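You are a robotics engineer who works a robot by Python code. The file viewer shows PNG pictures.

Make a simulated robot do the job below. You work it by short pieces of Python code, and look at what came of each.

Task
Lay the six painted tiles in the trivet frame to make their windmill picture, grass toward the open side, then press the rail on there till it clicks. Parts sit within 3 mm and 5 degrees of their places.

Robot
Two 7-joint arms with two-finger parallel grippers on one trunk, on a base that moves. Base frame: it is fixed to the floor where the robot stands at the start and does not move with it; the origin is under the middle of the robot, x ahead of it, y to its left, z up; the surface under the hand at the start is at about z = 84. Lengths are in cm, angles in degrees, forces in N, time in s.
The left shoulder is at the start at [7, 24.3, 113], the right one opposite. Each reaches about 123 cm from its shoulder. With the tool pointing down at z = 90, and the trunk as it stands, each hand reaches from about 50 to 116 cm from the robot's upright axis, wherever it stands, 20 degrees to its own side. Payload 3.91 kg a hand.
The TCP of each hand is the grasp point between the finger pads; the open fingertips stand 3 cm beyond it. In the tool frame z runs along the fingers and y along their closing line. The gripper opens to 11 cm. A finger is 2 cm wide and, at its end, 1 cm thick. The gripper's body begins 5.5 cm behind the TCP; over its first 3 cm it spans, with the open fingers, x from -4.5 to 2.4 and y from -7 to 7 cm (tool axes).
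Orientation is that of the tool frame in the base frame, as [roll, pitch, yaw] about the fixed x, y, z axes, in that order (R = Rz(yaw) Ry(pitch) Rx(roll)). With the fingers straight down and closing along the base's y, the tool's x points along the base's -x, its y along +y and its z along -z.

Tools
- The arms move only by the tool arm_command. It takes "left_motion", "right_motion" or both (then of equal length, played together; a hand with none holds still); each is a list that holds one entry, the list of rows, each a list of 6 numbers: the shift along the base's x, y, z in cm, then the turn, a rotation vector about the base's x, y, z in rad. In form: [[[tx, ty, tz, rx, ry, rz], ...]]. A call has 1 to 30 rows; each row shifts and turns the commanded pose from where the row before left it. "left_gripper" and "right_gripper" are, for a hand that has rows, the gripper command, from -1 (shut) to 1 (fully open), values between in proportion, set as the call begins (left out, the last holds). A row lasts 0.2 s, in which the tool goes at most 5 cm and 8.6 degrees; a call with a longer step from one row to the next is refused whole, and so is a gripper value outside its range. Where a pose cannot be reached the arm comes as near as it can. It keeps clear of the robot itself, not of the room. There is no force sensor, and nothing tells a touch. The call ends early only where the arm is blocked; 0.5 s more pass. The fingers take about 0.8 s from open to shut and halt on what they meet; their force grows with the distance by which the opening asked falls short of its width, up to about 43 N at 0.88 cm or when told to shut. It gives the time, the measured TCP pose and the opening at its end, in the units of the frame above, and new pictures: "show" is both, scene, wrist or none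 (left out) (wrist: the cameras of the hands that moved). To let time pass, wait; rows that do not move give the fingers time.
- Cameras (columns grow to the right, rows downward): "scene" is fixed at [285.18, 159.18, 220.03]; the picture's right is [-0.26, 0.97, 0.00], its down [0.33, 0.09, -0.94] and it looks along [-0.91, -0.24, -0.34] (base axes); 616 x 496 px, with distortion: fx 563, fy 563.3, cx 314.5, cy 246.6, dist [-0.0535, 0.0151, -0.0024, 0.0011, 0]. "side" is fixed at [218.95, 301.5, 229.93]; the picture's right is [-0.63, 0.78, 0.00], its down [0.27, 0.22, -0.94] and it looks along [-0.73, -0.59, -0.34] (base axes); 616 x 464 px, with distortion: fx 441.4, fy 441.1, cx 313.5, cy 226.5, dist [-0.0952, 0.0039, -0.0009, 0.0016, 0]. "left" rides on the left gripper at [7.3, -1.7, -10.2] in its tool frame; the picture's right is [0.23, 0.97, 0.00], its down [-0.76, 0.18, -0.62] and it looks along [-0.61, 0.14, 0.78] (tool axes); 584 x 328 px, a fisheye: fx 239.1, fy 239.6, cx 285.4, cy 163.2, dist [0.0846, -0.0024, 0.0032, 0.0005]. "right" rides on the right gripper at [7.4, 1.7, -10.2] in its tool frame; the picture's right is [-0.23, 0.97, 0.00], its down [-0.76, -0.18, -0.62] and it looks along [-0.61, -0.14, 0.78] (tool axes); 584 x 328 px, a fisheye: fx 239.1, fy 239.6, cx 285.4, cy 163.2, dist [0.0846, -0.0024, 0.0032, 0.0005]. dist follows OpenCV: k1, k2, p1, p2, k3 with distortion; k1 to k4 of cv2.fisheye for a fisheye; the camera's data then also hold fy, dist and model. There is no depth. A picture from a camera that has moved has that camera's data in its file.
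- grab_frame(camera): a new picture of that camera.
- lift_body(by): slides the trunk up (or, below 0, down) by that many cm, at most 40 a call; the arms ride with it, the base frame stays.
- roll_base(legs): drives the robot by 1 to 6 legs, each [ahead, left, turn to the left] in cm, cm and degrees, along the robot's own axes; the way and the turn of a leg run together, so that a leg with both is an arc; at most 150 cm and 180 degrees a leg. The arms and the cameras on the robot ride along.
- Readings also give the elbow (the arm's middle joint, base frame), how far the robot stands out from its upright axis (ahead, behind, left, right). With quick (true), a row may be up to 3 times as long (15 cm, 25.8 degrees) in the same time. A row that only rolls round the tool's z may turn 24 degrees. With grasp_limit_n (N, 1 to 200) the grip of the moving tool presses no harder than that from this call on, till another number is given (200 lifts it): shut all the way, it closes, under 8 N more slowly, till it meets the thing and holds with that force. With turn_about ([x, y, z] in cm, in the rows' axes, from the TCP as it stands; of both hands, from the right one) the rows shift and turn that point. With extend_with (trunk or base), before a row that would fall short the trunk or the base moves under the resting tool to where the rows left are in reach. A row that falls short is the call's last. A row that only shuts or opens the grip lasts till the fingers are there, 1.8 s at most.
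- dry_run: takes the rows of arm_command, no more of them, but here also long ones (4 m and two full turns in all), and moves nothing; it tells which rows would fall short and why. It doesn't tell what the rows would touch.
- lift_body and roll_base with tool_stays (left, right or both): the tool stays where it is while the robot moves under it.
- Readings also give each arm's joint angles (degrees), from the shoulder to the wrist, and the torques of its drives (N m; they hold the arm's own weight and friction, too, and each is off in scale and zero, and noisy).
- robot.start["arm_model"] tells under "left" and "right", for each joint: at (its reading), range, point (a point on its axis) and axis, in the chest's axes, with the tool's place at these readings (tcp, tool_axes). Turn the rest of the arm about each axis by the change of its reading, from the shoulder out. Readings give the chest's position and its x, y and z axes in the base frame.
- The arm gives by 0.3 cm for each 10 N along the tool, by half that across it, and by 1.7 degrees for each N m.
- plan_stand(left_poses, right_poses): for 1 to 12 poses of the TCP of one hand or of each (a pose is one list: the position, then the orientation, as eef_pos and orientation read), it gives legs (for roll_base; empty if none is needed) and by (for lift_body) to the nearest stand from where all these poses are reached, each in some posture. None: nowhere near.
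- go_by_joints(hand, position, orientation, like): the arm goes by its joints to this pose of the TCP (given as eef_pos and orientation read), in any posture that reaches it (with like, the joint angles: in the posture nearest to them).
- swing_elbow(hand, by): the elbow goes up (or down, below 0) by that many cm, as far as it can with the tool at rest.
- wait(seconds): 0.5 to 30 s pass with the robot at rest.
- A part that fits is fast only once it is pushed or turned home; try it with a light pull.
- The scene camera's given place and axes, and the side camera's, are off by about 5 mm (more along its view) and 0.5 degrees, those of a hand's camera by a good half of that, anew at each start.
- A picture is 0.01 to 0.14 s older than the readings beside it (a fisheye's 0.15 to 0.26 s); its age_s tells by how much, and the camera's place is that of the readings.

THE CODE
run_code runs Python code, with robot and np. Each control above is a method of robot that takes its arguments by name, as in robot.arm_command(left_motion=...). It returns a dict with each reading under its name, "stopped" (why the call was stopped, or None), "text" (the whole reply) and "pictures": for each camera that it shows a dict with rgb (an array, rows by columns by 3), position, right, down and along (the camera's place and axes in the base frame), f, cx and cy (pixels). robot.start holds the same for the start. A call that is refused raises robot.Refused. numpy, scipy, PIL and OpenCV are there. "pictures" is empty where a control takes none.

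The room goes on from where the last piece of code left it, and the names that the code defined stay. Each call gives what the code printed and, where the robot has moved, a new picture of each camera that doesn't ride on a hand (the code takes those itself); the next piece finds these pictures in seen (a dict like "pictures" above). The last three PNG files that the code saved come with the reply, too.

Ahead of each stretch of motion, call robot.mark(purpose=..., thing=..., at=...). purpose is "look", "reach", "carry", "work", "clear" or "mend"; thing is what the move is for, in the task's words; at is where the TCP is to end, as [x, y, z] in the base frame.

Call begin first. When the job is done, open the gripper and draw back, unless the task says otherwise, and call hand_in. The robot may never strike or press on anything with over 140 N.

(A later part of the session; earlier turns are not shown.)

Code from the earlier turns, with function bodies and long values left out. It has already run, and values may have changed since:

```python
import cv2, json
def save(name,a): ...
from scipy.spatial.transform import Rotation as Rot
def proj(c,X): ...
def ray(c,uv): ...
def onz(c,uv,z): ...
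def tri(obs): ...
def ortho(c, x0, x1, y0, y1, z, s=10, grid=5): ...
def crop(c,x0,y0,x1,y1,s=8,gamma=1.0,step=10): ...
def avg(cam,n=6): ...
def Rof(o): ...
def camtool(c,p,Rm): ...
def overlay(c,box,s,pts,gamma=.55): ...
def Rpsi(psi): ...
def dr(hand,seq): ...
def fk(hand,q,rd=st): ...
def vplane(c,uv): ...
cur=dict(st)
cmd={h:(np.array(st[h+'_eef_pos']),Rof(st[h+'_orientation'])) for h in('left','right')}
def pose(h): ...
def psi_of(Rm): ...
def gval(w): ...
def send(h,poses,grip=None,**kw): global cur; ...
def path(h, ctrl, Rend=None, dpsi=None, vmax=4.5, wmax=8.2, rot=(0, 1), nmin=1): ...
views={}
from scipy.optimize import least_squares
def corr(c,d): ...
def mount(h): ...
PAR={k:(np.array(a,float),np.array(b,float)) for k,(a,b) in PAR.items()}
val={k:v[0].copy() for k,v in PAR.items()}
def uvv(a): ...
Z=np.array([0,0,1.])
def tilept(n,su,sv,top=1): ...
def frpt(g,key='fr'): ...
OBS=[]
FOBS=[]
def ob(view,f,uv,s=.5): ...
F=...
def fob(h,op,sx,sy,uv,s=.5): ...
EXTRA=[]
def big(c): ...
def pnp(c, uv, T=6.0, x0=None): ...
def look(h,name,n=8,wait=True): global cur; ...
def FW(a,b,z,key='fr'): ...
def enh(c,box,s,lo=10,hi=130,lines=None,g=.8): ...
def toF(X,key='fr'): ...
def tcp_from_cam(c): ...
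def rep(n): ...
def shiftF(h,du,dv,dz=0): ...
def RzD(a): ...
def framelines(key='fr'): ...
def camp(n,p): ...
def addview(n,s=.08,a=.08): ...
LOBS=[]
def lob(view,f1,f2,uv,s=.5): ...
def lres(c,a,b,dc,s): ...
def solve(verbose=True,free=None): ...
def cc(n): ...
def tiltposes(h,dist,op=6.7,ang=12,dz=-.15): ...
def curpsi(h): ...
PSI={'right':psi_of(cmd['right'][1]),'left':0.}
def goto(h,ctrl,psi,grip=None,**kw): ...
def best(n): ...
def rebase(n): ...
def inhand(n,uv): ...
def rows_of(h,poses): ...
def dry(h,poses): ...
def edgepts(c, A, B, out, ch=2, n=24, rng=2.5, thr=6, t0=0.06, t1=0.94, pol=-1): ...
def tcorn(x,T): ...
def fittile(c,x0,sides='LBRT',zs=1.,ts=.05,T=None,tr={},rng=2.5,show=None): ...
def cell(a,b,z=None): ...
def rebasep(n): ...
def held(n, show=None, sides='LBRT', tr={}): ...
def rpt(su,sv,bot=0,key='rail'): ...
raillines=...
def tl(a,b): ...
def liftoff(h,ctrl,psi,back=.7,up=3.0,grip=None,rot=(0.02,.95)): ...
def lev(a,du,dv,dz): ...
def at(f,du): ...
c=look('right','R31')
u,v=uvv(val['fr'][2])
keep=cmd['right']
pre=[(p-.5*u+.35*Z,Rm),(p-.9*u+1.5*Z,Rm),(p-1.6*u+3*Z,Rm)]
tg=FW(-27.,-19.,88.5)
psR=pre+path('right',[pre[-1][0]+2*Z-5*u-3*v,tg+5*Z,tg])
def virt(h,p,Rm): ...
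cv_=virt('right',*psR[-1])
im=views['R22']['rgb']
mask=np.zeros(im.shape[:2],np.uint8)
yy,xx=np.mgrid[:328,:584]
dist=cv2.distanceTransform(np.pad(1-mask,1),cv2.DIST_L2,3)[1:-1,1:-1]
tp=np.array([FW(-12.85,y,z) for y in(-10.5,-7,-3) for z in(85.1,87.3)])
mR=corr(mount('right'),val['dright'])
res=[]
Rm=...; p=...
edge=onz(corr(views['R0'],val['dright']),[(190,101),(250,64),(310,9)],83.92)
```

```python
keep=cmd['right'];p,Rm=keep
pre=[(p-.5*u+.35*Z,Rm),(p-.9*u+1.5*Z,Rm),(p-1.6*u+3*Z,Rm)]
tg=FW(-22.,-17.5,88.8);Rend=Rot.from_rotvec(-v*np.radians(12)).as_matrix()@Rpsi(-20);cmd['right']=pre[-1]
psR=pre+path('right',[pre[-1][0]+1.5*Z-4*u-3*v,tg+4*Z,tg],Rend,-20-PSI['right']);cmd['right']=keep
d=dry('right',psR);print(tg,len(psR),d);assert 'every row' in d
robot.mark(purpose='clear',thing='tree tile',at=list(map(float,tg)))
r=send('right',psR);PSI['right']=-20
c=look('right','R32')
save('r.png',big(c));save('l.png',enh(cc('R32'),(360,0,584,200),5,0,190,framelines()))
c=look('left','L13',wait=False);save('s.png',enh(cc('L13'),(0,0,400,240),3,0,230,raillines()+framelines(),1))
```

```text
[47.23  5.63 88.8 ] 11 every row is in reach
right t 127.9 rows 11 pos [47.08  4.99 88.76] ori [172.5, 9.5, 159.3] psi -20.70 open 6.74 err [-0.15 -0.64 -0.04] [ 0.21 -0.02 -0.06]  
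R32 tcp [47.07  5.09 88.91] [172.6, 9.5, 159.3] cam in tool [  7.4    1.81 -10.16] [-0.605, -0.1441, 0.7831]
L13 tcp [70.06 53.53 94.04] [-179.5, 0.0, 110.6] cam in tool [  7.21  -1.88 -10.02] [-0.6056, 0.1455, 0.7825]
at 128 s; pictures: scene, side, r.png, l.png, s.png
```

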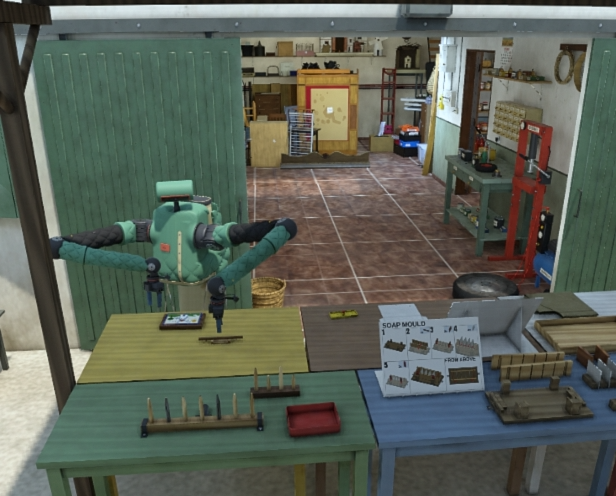

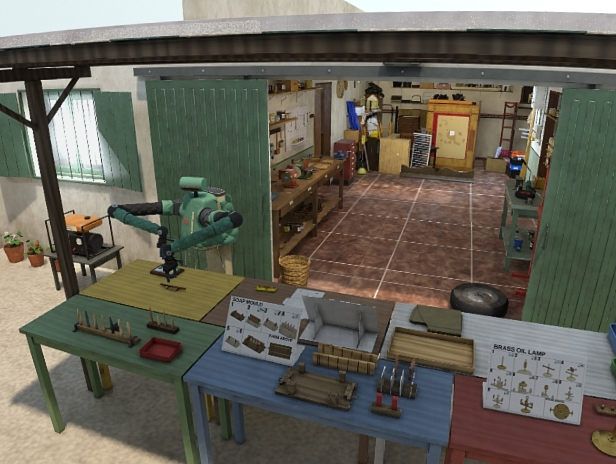

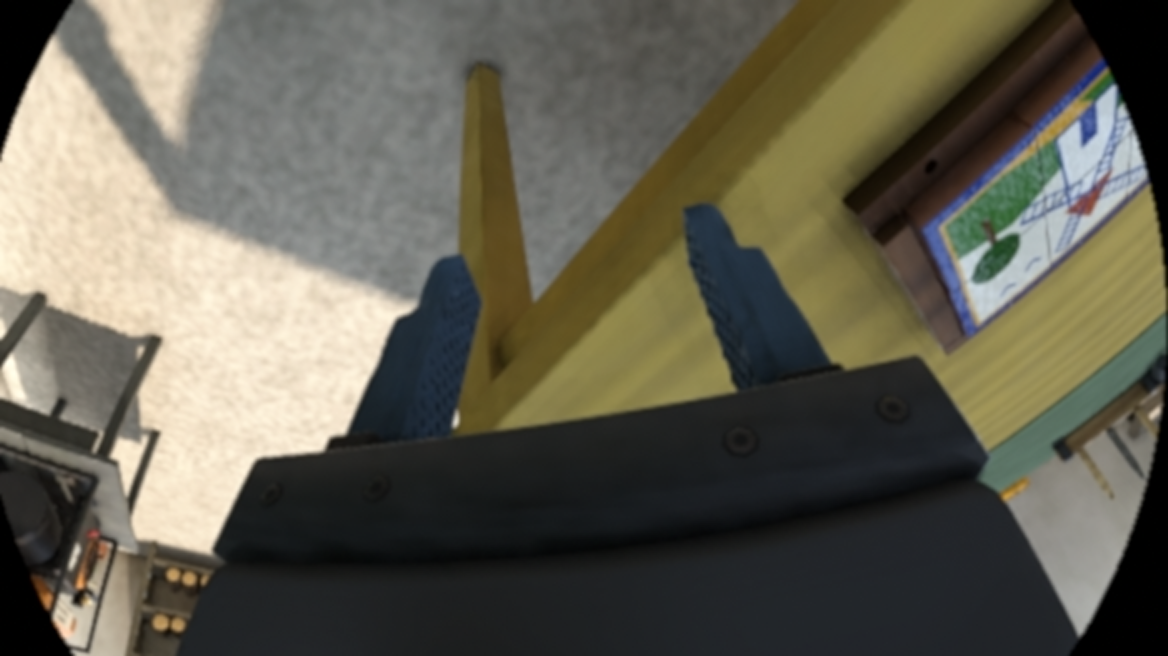

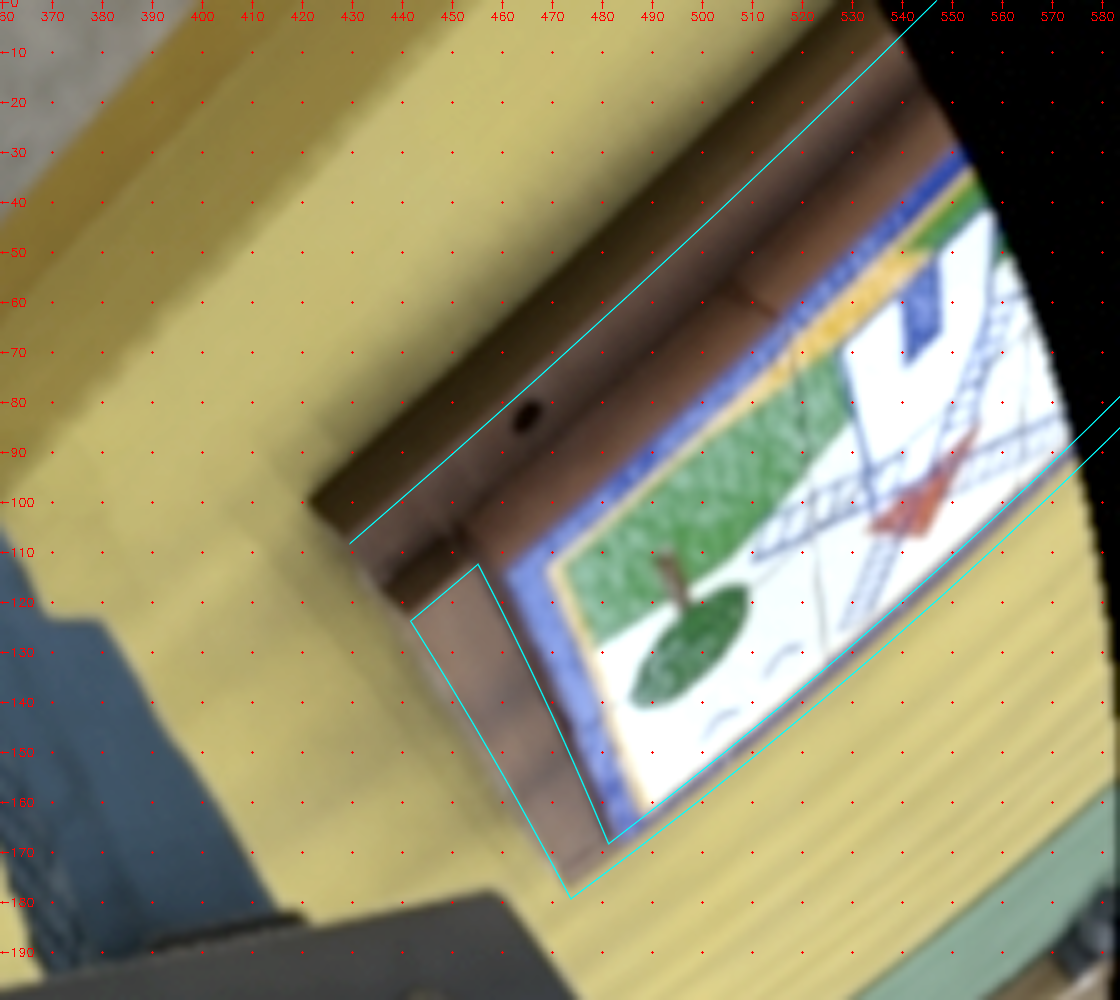

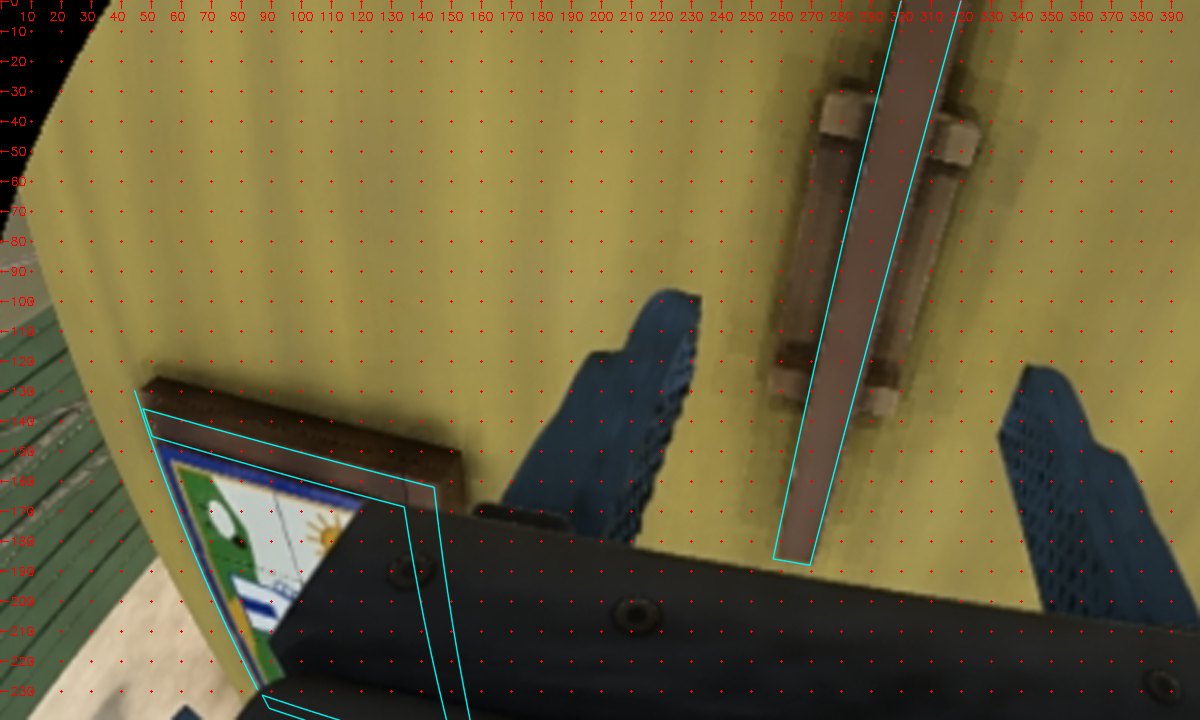

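```python
c=cc('L13');ur,vr=uvv(val['rail'][2]);ctr=np.r_[val['rail'][:2],val['rail'][3]]
def railedges(c,ctr,yaw,t=(-10,7),rng=4,w=1.29,ch=(-1,1.2,0),pol=1,thr=1.0):
    u_,v_=uvv(yaw);out={}
    for sg in(-1,1):
        p=edgepts(c,ctr+sg*w/2*u_+t[0]*v_,ctr+sg*w/2*u_+t[1]*v_,sg*u_,ch=ch,n=40,rng=rng,thr=thr,pol=pol,t0=0,t1=1)
        X=onz(c,p,ctr[2])-ctr;out[sg]=np.c_[X@v_,X@u_]
    return out
E=railedges(c,ctr,val['rail'][2])
for sg in E:
    s=least_squares(lambda k:(E[sg][:,1]-k[0]-k[1]*E[sg][:,0])/.03,[sg*.65,0],loss='cauchy');print(sg,len(E[sg]),s.x[0],np.degrees(-s.x[1]))
e=onz(c,[(259,185.7),(270.8,187.3)],ctr[2])-ctr;print(e@ur,e@vr)
rep('L13');print(best('L13')[0],cmd['left'][0],cur['left_orientation'])
```

```text
-1 37 -0.47352317427821816 -0.36893120870228224
1 36 0.7518320279099171 0.13836614423388174
[-0.45  0.78] [-10.33 -10.27]
L13 tcp(cam) [69.98 53.42 93.91] -cmd [ 0.07 -0.12 -0.09] [-0.08  0.39  0.15]
[69.98 53.42 93.91] [69.91 53.54 94.  ] [-179.5, 0.0, 110.6]
at 128 s; pictures: none, as the robot has not moved
```

```python
rebasep('L13')
tg=ctr+.14*ur+.05*vr;tg[2]=88.92
robot.mark(purpose='reach',thing='rail',at=list(map(float,tg)))
Rc=Rot.from_euler('xy',[.15,-.35],degrees=True).as_matrix()@cmd['left'][1]
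r=send('left',path('left',[tg+3*Z,tg],Rc,vmax=1.6,rot=(0,.6)),gval(3.6))
c=look('left','L14');rep('L14');c=cc('L14')
save('l.png',enh(c,(200,0,400,210),5,0,200))
E=railedges(c,ctr+.14*ur,val['rail'][2],t=(-4,6.5),w=1.23)
for sg in E:
    s=least_squares(lambda k:(E[sg][:,1]-k[0]-k[1]*E[sg][:,0])/.03,[sg*.65,0],loss='cauchy');print(sg,len(E[sg]),s.x[0],np.degrees(-s.x[1]))
pb=best('L14')[0];print('tcp rel',(pb-ctr)@ur-.14,(pb-ctr)@vr,pb[2])
save('r.png',np.hstack([enh(cc('L13'),(260,15,340,70),8,0,200),enh(c,(255,15,335,70),8,0,200)]))
```

```text
rebase [ 0.07 -0.12 -0.09]
left t 129.8 rows 5 pos [69.92 53.81 88.98] ori [-179.9, 0.1, 110.7] psi -69.30 open 4.36 err [-0.12  0.17  0.06] [-0.28  0.41  0.06]  
L14 tcp [69.99 53.89 88.89] [-179.8, 0.1, 110.7] cam in tool [  7.2   -1.8  -10.16] [-0.6093, 0.1415, 0.7802]
L14 tcp(cam) [69.96 53.75 88.92] -cmd [-0.09  0.11 -0.  ] [-0.48  0.47  0.05]
-1 37 -0.6813838564065221 0.018521017927966642
1 27 0.5483200546158083 -0.27400572945752005
tcp rel -0.04304025383475754 0.17922255847934238 88.91725824503823
at 130 s; pictures: scene, side, l.png, r.png
```

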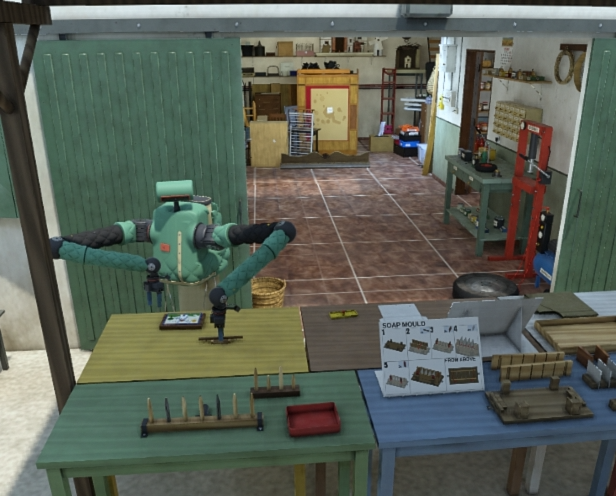

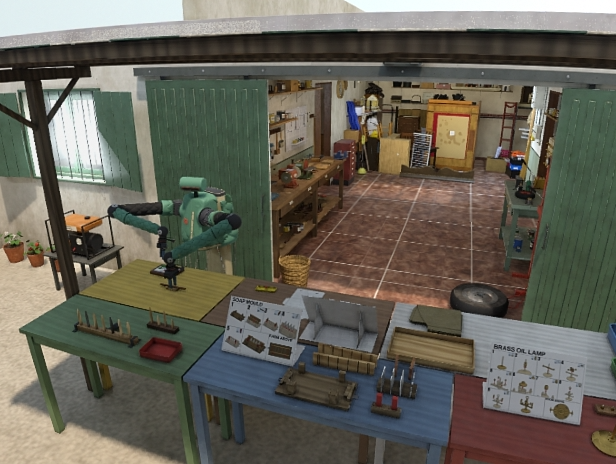

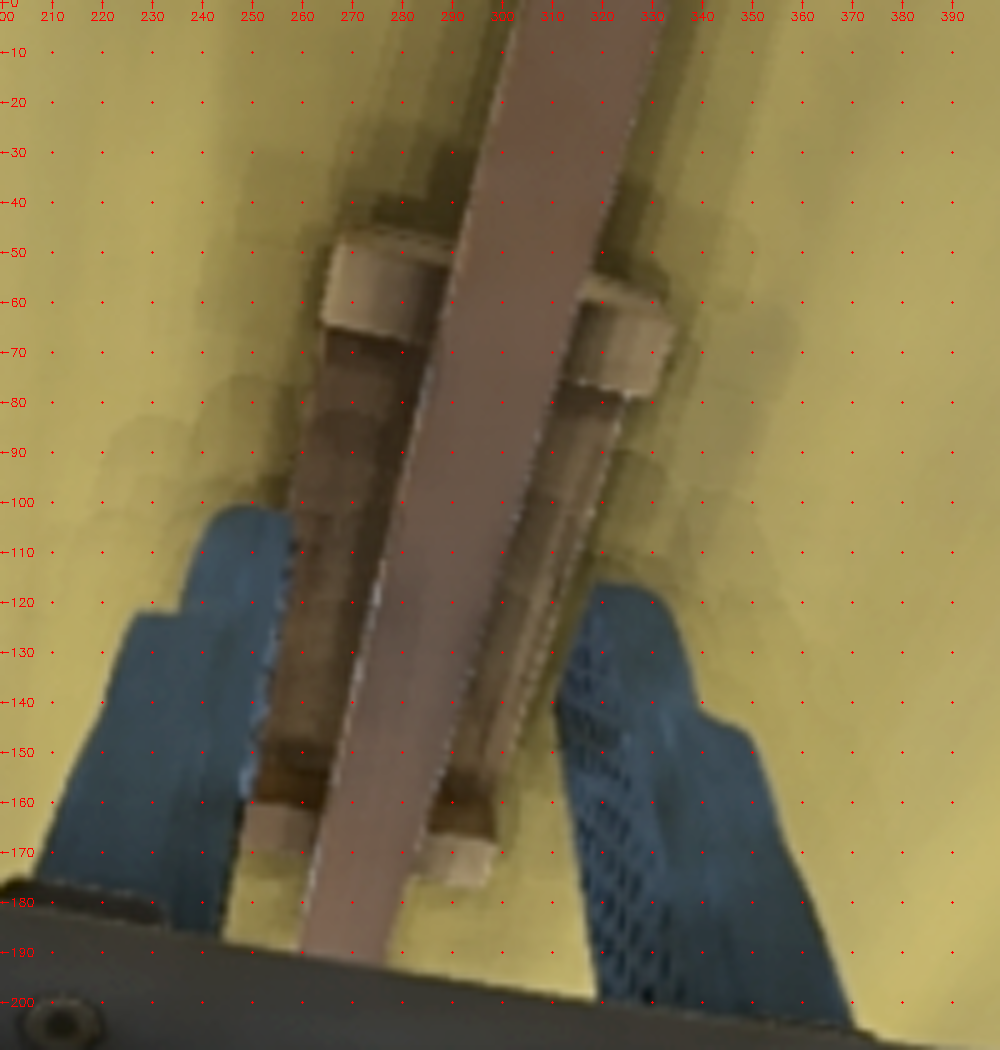

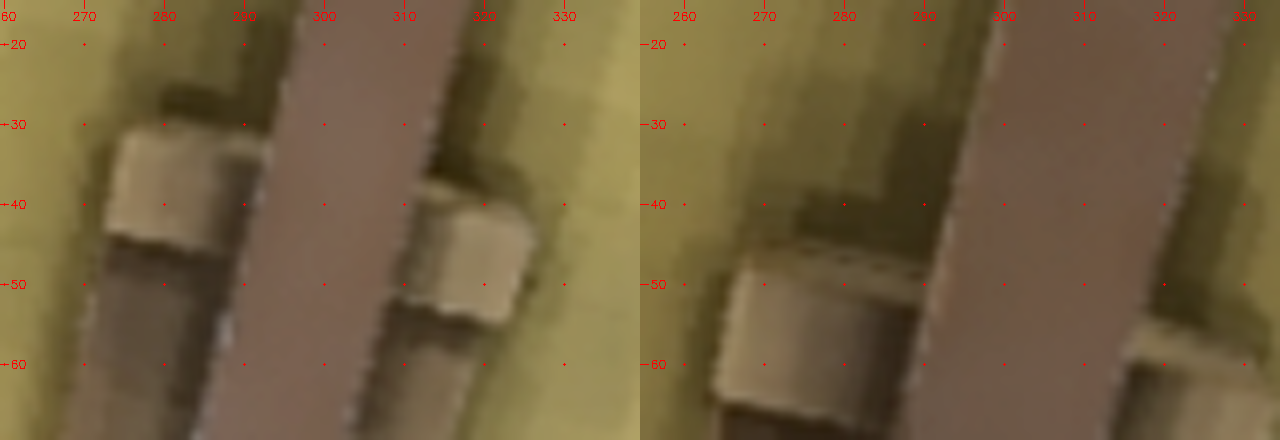

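```python
r=send('left',[cmd['left']],-1,grasp_limit_n=25)
c=look('left','L15',wait=False);rep('L15')
assert 1.0<cur['left_opening']<1.4
u,v=uvv(val['fr'][2]);keep=cmd['left'];p,Rm=keep
pre=[(p+.7*Z,Rm),(p+2.5*Z,Rm)]
tg=FW(-12.95,0.1,90.4);dps=val['fr'][2]-20.75+.2;cmd['left']=pre[-1]
ps=pre+path('left',[pre[-1][0]+4*Z,tg+6*Z,tg],RzD(dps)@Rm,dps,vmax=4,rot=(.1,.8));cmd['left']=keep
d=dry('left',ps);print(len(ps),d,[toF(q[0]).round(1).tolist() for q in ps]);assert 'every row' in d
robot.mark(purpose='carry',thing='rail',at=list(map(float,FW(-12.85,0.1,89.3))))
r=send('left',ps);PSI['left']+=dps;print(r['left_joint angles'])
c=look('left','L16');rep('L16')
save('l.png',enh(cc('L16'),(200,0,420,210),5,0,170))
c=look('right','R33',wait=False)
save('r.png',enh(cc('R33'),(410,20,560,170),8,0,150))
save('s.png',np.hstack([enh(views['L15'],(230,0,350,210),4,0,200),enh(views['L16'],(230,0,350,210),4,0,200)]))
```

```text
left t 131.9 rows 1 pos [70.02 53.93 88.98] ori [-179.8, 0.1, 110.6] psi -69.40 open 1.24 err [-0.02  0.29  0.06] [-0.31  0.5  -0.04]  
L15 tcp [70.02 53.93 88.98] [-179.8, 0.1, 110.6] cam in tool [  7.17  -1.81 -10.17] [-0.6049, 0.1423, 0.7836]
L15 tcp(cam) [69.98 53.81 88.98] -cmd [-0.07  0.17  0.06] [-0.16  0.53 -0.04]
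13 every row is in reach [[13.9, 21.7, 89.6], [13.9, 21.7, 91.4], [12.6, 20.7, 92.8], [9.7, 18.4, 93.8], [6.8, 16.0, 94.3], [3.8, 13.6, 94.6], [0.8, 11.2, 94.7], [-2.1, 8.8, 94.6], [-5.1, 6.4, 94.3], [-8.0, 4.1, 93.8], [-10.9, 1.7, 92.9], [-12.6, 0.3, 91.5], [-13.0, 0.1, 90.4]]
left t 134.9 rows 13 pos [50.9  25.29 90.7 ] ori [-179.9, 0.2, 107.3] psi -72.70 open 1.24 err [0.18 0.18 0.3 ] [-0.35  0.39  0.17]  
[-46.0, 127.8, 35.2, 139.7, 93.9, -59.8, 1.2]
L16 tcp [50.94 25.25 90.65] [-179.9, 0.2, 107.3] cam in tool [  7.31  -1.8  -10.04] [-0.606, 0.1417, 0.7828]
L16 tcp(cam) [50.86 25.26 90.53] -cmd [0.14 0.14 0.13] [-0.27  0.39  0.1 ]
R33 tcp [47.08  5.06 88.9 ] [172.6, 9.5, 159.3] cam in tool [  7.41   1.82 -10.17] [-0.6047, -0.1443, 0.7833]
at 135 s; pictures: scene, side, l.png, r.png, s.png
```

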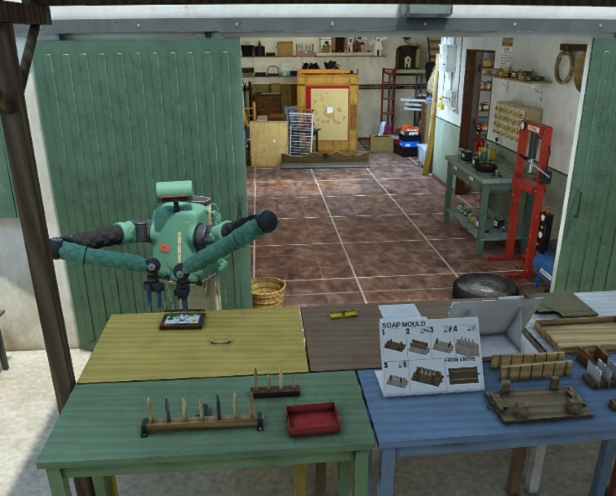

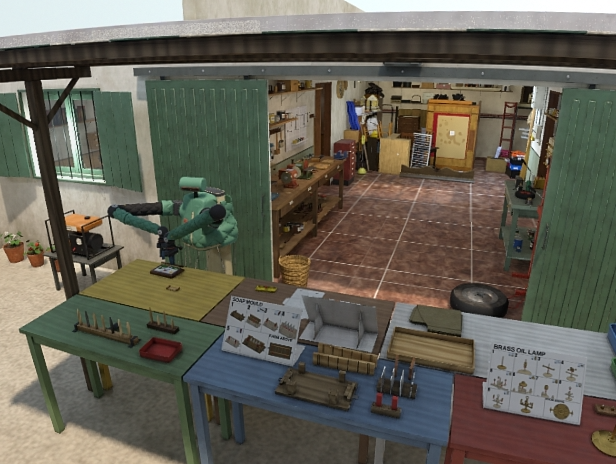

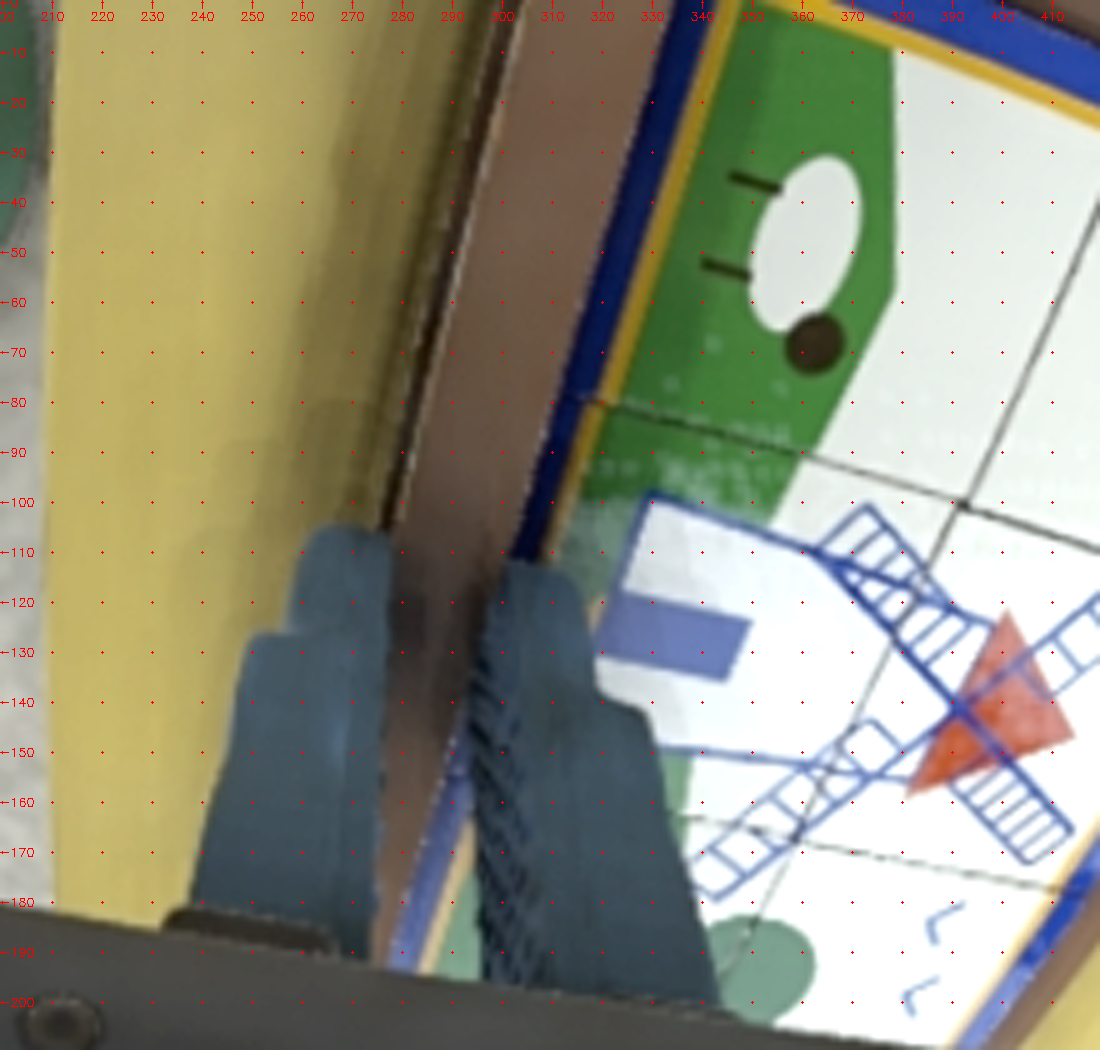

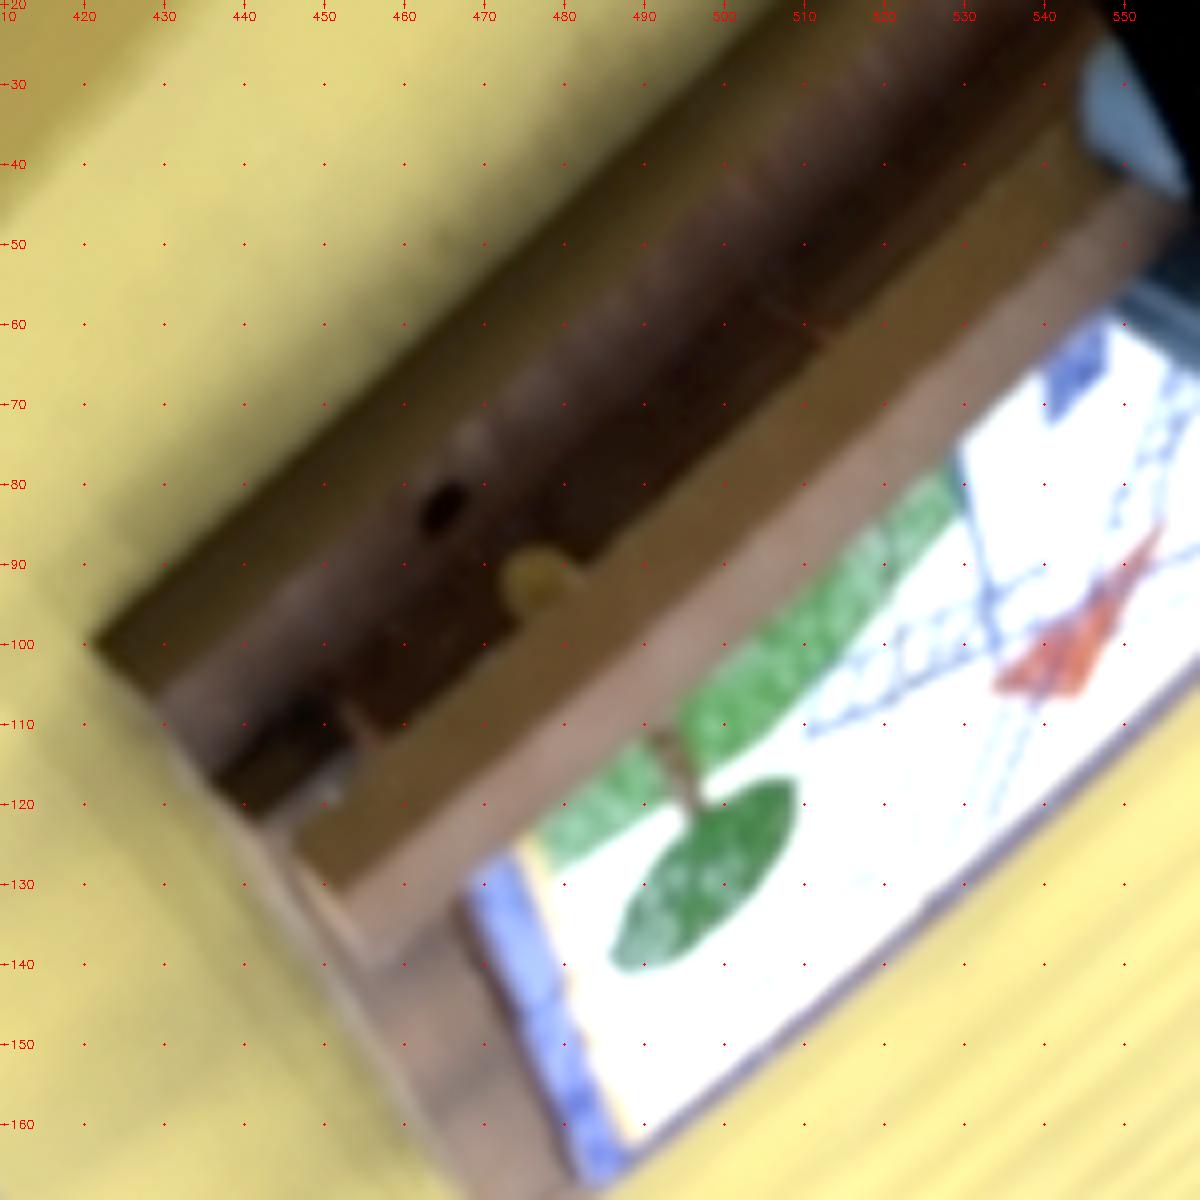

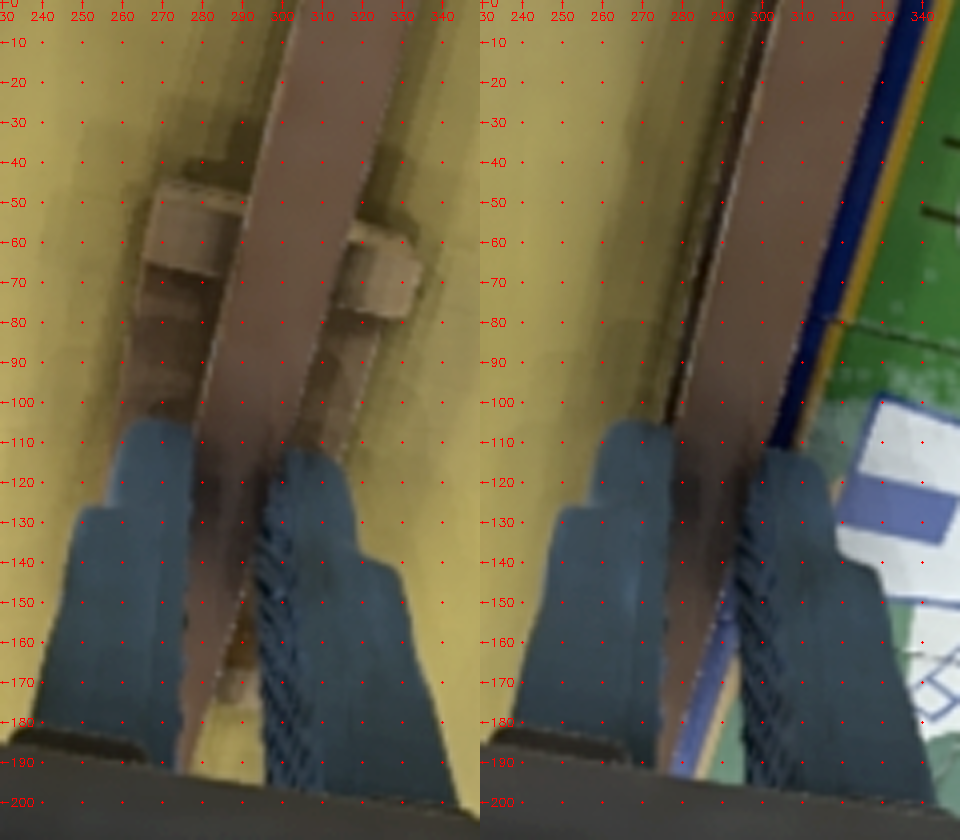

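```python
c=cc('L16')
save('l.png',enh(c,(260,0,540,230),5,0,170,framelines()))
save('s.png',enh(c,(262,0,342,115),10,0,110))
save('r.png',enh(cc('R33'),(415,65,500,150),14,0,120))
```

```text
at 135 s; pictures: l.png, s.png, r.png
```

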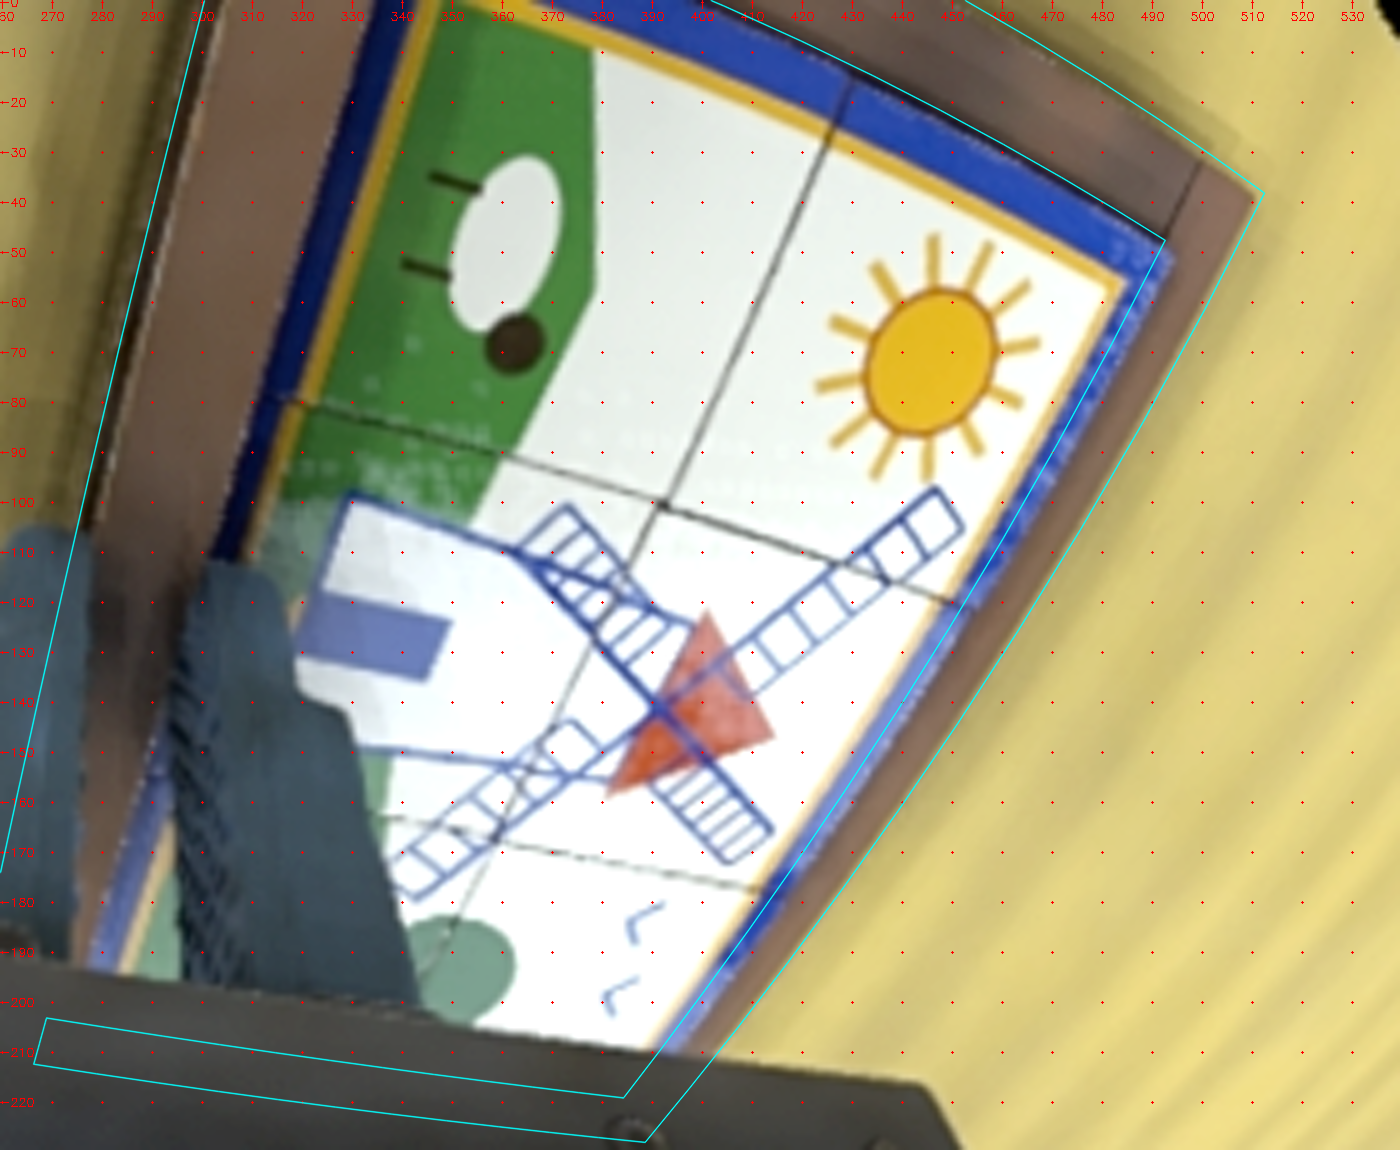

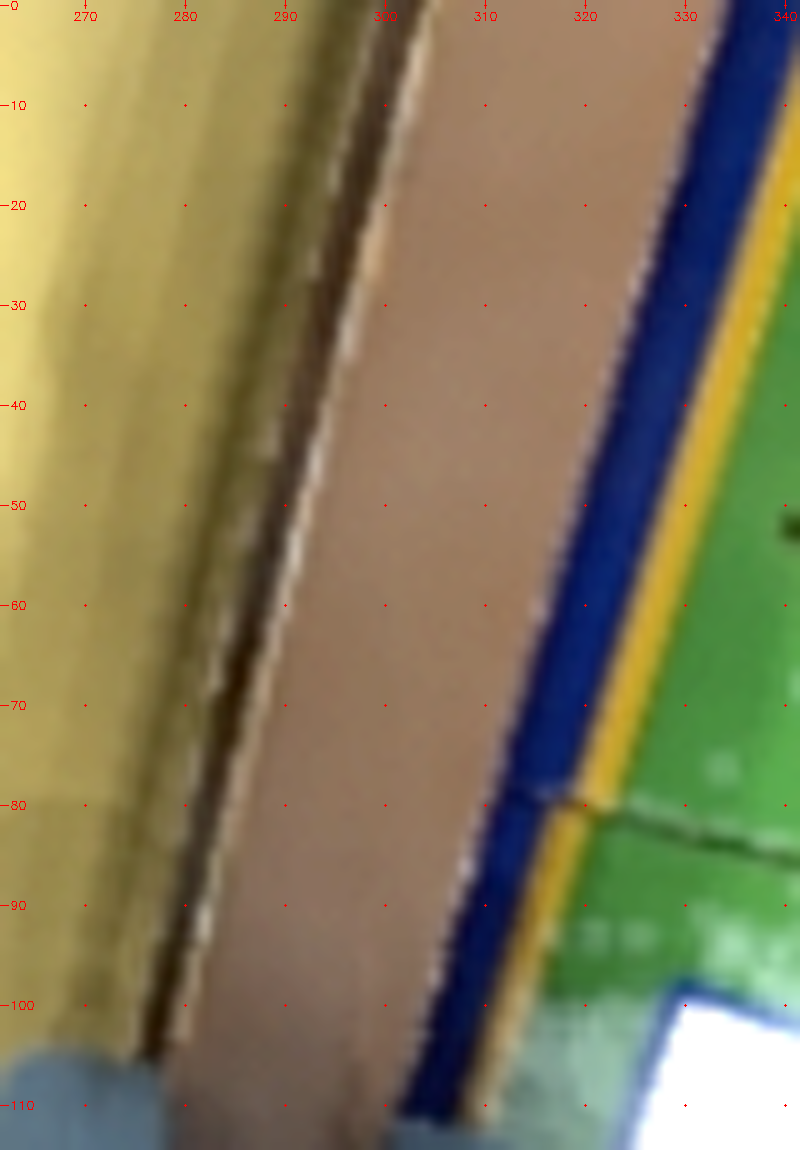

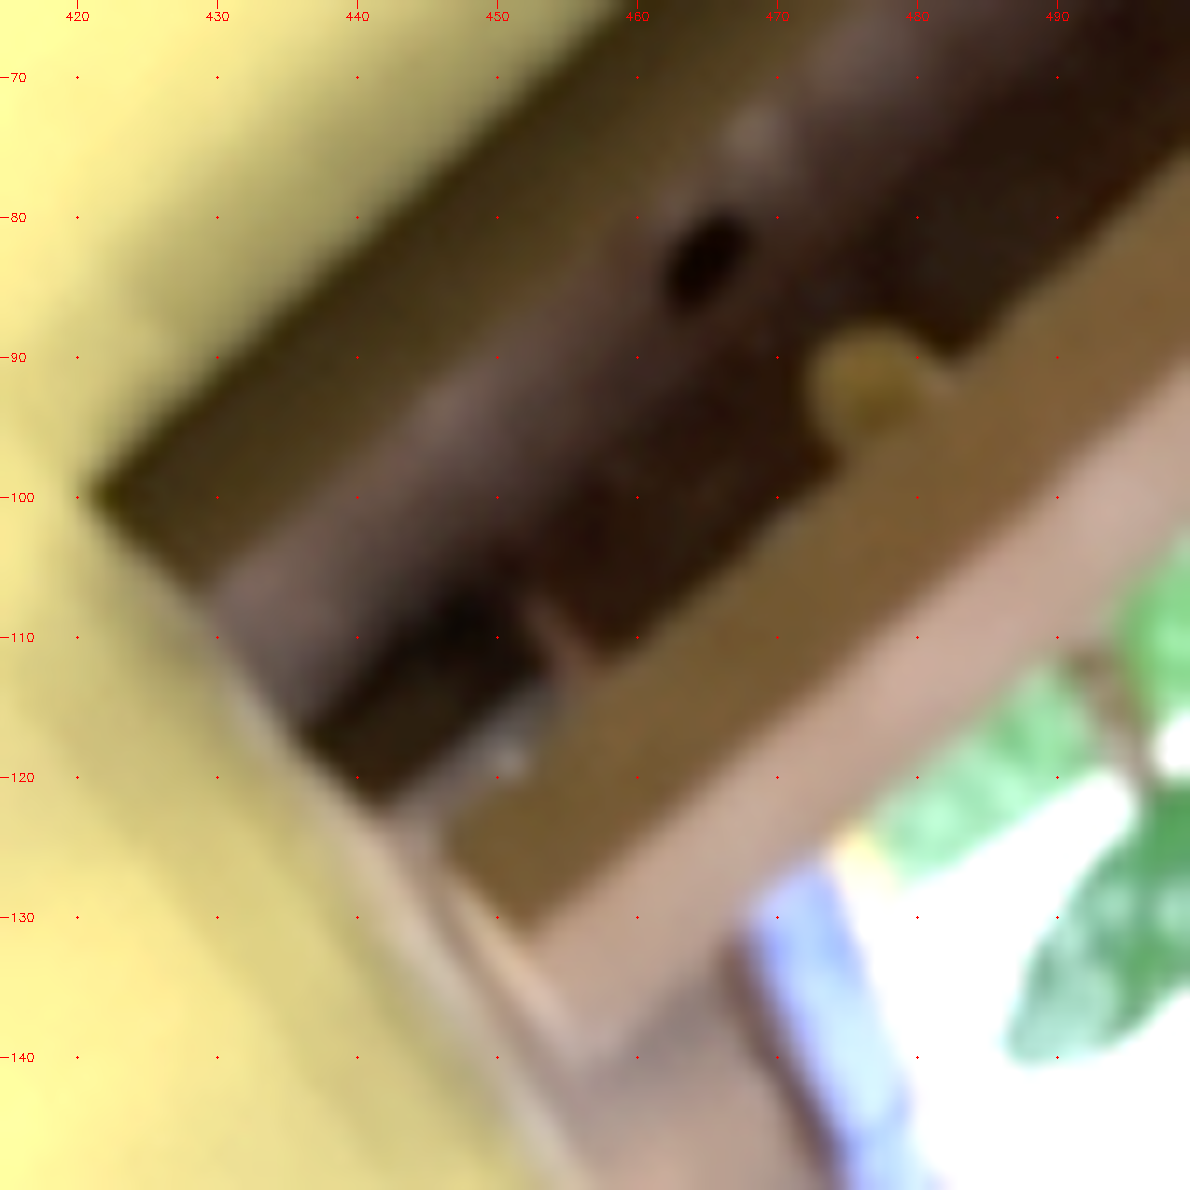

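```python
OBS.clear();LOBS.clear();FOBS_=list(FOBS);FOBS.clear();EXTRA.clear()
PAR['rd']=(np.array([20.8,1.3,.88]),np.array([.12,.02,.05]));val['rd']=PAR['rd'][0].copy()
PAR['fd']=(val['fd'].copy(),np.array([.05,.05,.02,.05,.05,.05,.02,.04]))
def RP(key,a,b,z):
    # point of the rail: a across (in half widths), b along (cm or +-'e'), z below its top
    def f(p):
        x=p[key];L_,w,h=p['rd'];bb=b(L_) if callable(b) else b;zz=z(h,p) if callable(z) else z
        u,v=uvv(p['fr'][2]);Mx=np.c_[u,v,Z]
        return np.r_[p['fr'][:2],0]+Mx@(x[:3]+Rot.from_euler('xyz',x[3:],degrees=True).as_matrix()@np.array([a*w/2,bb,-zz]))
    return f
eR=lambda L_:-L_/2;eL=lambda L_:L_/2;bot=lambda h,p:h
def addrail(key,x,s): PAR[key]=(np.array(x,float),np.array(s,float));val[key]=PAR[key][0].copy()
addview('L16',.15,.25);addview('R33',.15,.25)
addrail('r1',[-12.85,0,88.0,0,0,0],[1,1,.2,.4,.4,2])
PAR['pin']=(np.array([.7,.95]),np.array([.5,.5]));val['pin']=PAR['pin'][0].copy()
fp=lambda k:frpt(F[k])
F['FRb']=lambda W,D,w,e,f,h,hv,hd:(-D-e,-W/2-w,0);F['ERof']=lambda W,D,w,e,f,h,hv,hd:(-D,-W/2-w,f)
lob('L16',fp('FL'),fp('FR'),[(298.3,2),(288.7,45),(283.3,68),(275.8,100)],.5)
ob('L16',fp('BLo'),(511.7,38.5),.7);lob('L16',fp('BLo'),fp('BRo'),[(409.5,200),(457,131),(490,78)],.7);lob('L16',fp('BLo'),fp('ELo'),[(500,31.5),(455,2)],1.)
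def frameR(n):
    for k,uv,s in [('holeR',(465,83),.25),('FR',(428.5,107.3),.6),('FRb',(420.3,100),.7),('ERo',(442,123.3),.6),('ERof',(435.5,117),.8),('BRo',(473.5,177),.8)]: ob(n,fp(k),uv,s)
    lob(n,fp('FL'),fp('FR'),[(450,89),(470,71),(510,34)],.7)
frameR('R33')
def railL(n,key):
    lob(n,RP(key,-1,-9,0),RP(key,-1,9,0),[(305,2),(295,42),(285.5,80),(279.7,105)],.5)
    lob(n,RP(key,1,-9,0),RP(key,1,9,0),[(333.7,2),(323,38),(311.3,78),(302,108),(291,150),(277,192)],.5)
railL('L16','r1')
ob('R33',RP('r1',-1,eR,bot),(445.5,125),.7);ob('R33',RP('r1',-1,eR,0),(452.5,132.3),.5);ob('R33',RP('r1',1,eR,0),(457,141.3),.8)
lob('R33',RP('r1',-1,-9,bot),RP('r1',-1,9,bot),[(460,110.7),(490,83.3),(530,46)],.6)
lob('R33',RP('r1',-1,-9,0),RP('r1',-1,9,0),[(470,115.5),(490,97.3),(540,52)],.6)
lob('R33',RP('r1',1,-9,0),RP('r1',1,9,0),[(480,118),(510,92),(540,65)],.8)
ob('R33',RP('r1',0,-7.0,lambda h,p:h+p['pin'][0]),(476.5,92),.4)
solve(2,['vL16','vR33','r1','rd','pin','fd'])
print('floor',val['zt'][0]+val['fd'][4],'tcp',toF(best('L16')[0]))
def railbox(key):
    return [[RP(key,a,b,z)(val) for a,b,z in[(-1,eL,bot),(-1,eR,bot),(-1,eR,0),(1,eR,0),(1,eL,0)]],[RP(key,-1,b,0)(val) for b in(eR,eL)],[RP(key,0,-7,z)(val) for z in(.88,1.88)]]
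def circ(a,b,z,r): return [FW(a+r*np.cos(t),b+r*np.sin(t),z) for t in np.linspace(0,6.284,13)]
save('r.png',enh(cc('R33'),(415,45,520,150),11,0,120,railbox('r1')+framelines()+[circ(-val['fd'][7],-7,val['zt'][0]+val['fd'][4],.3)]))
```

```text
vL16 [-0.   -0.04 -0.05 -0.11  0.08  0.07] +- [0.08 0.09 0.08 0.21 0.2  0.19]
vR33 [-0.03 -0.04 -0.08  0.09  0.01  0.38] +- [0.1  0.09 0.11 0.21 0.2  0.22]
r1 [-12.68   0.04  87.89  -0.18   0.03   0.16] +- [0.05 0.04 0.07 0.32 0.39 0.26]
rd [20.94  1.33  0.87] +- [0.08 0.02 0.03]
pin [0.72 0.95] +- [0.05 0.5 ]
fd [18.21 12.15  1.36  1.36  1.2   0.88  7.01 12.85] +- [0.05 0.04 0.02 0.04 0.04 0.04 0.02 0.04]
rms 0.8530906761283057
floor 85.12376796341012 tcp [-12.77   0.24  90.56]
at 135 s; pictures: r.png
```

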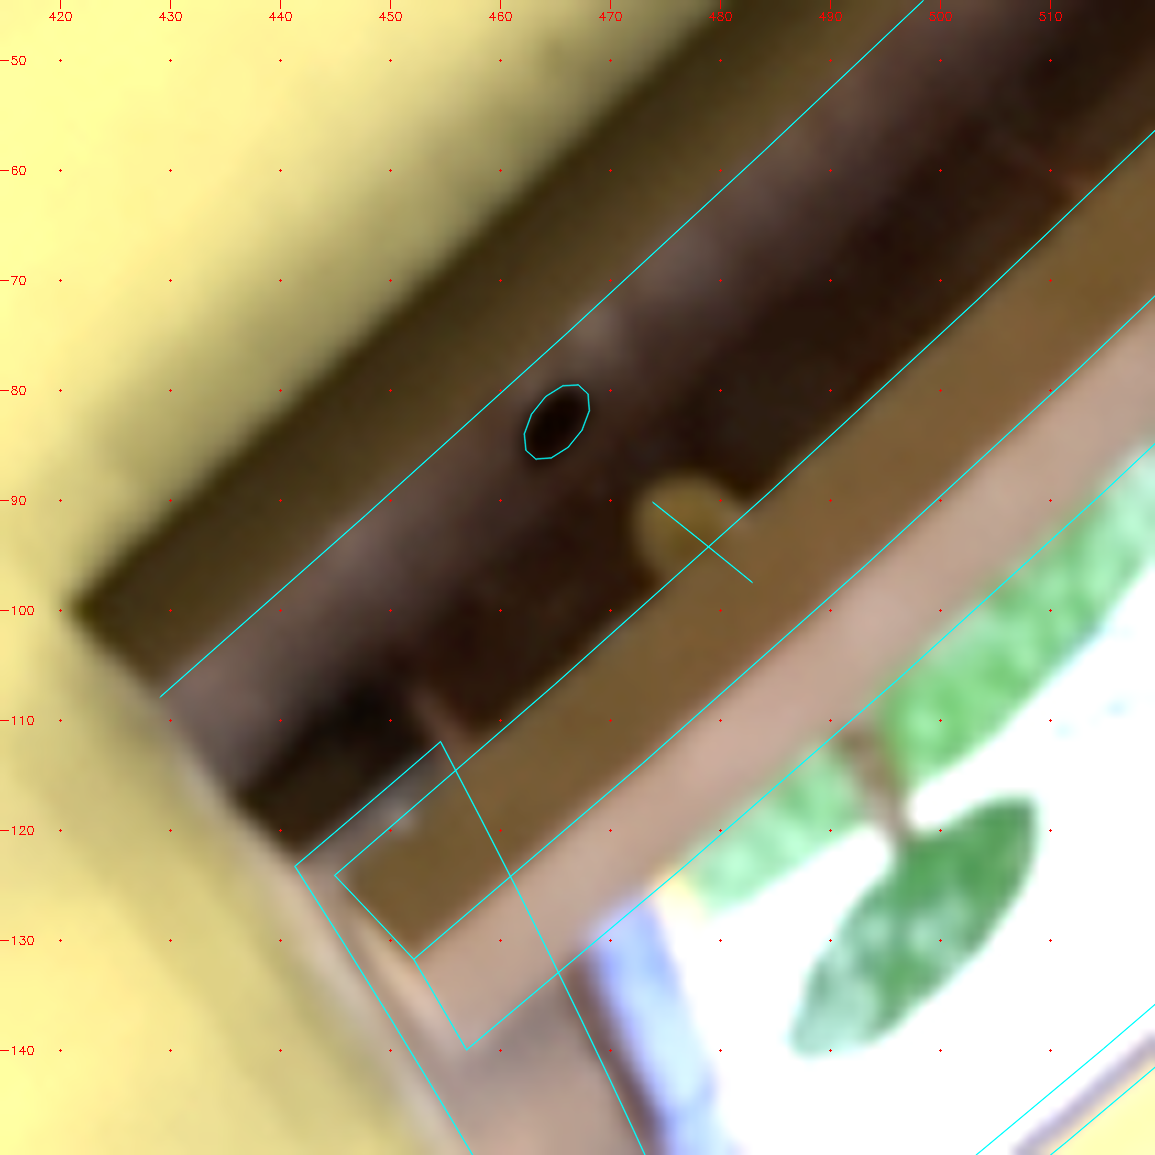

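```python
t=shiftF('left',-.2,-.04,-.76)
r=send('left',path('left',[t+.55*Z,t],RzD(-.12)@cmd['left'][1],vmax=.35,rot=(0,.4)))
c=look('left','L17');rep('L17');c2=look('right','R34',wait=False)
save('s.png',enh(c,(262,0,342,115),10,0,110))
save('r.png',enh(c2,(415,60,500,145),14,0,110))
save('l.png',enh(c,(260,0,540,230),4,0,170))
```

```text
left t 136.3 rows 4 pos [50.58 25.15 89.69] ori [-179.8, 0.2, 107.3] psi -72.70 open 1.24 err [0.04 0.13 0.05] [-0.38  0.49  0.29]  
L17 tcp [50.57 25.16 89.71] [-179.9, 0.2, 107.3] cam in tool [  7.22  -1.71 -10.21] [-0.6056, 0.1427, 0.7828]
L17 tcp(cam) [50.62 25.12 89.76] -cmd [0.08 0.1  0.12] [-0.24  0.35  0.26]
R34 tcp [47.06  5.08 88.91] [172.6, 9.5, 159.3] cam in tool [  7.4    1.81 -10.17] [-0.6049, -0.1441, 0.7831]
at 137 s; pictures: scene, side, s.png, r.png, l.png
```

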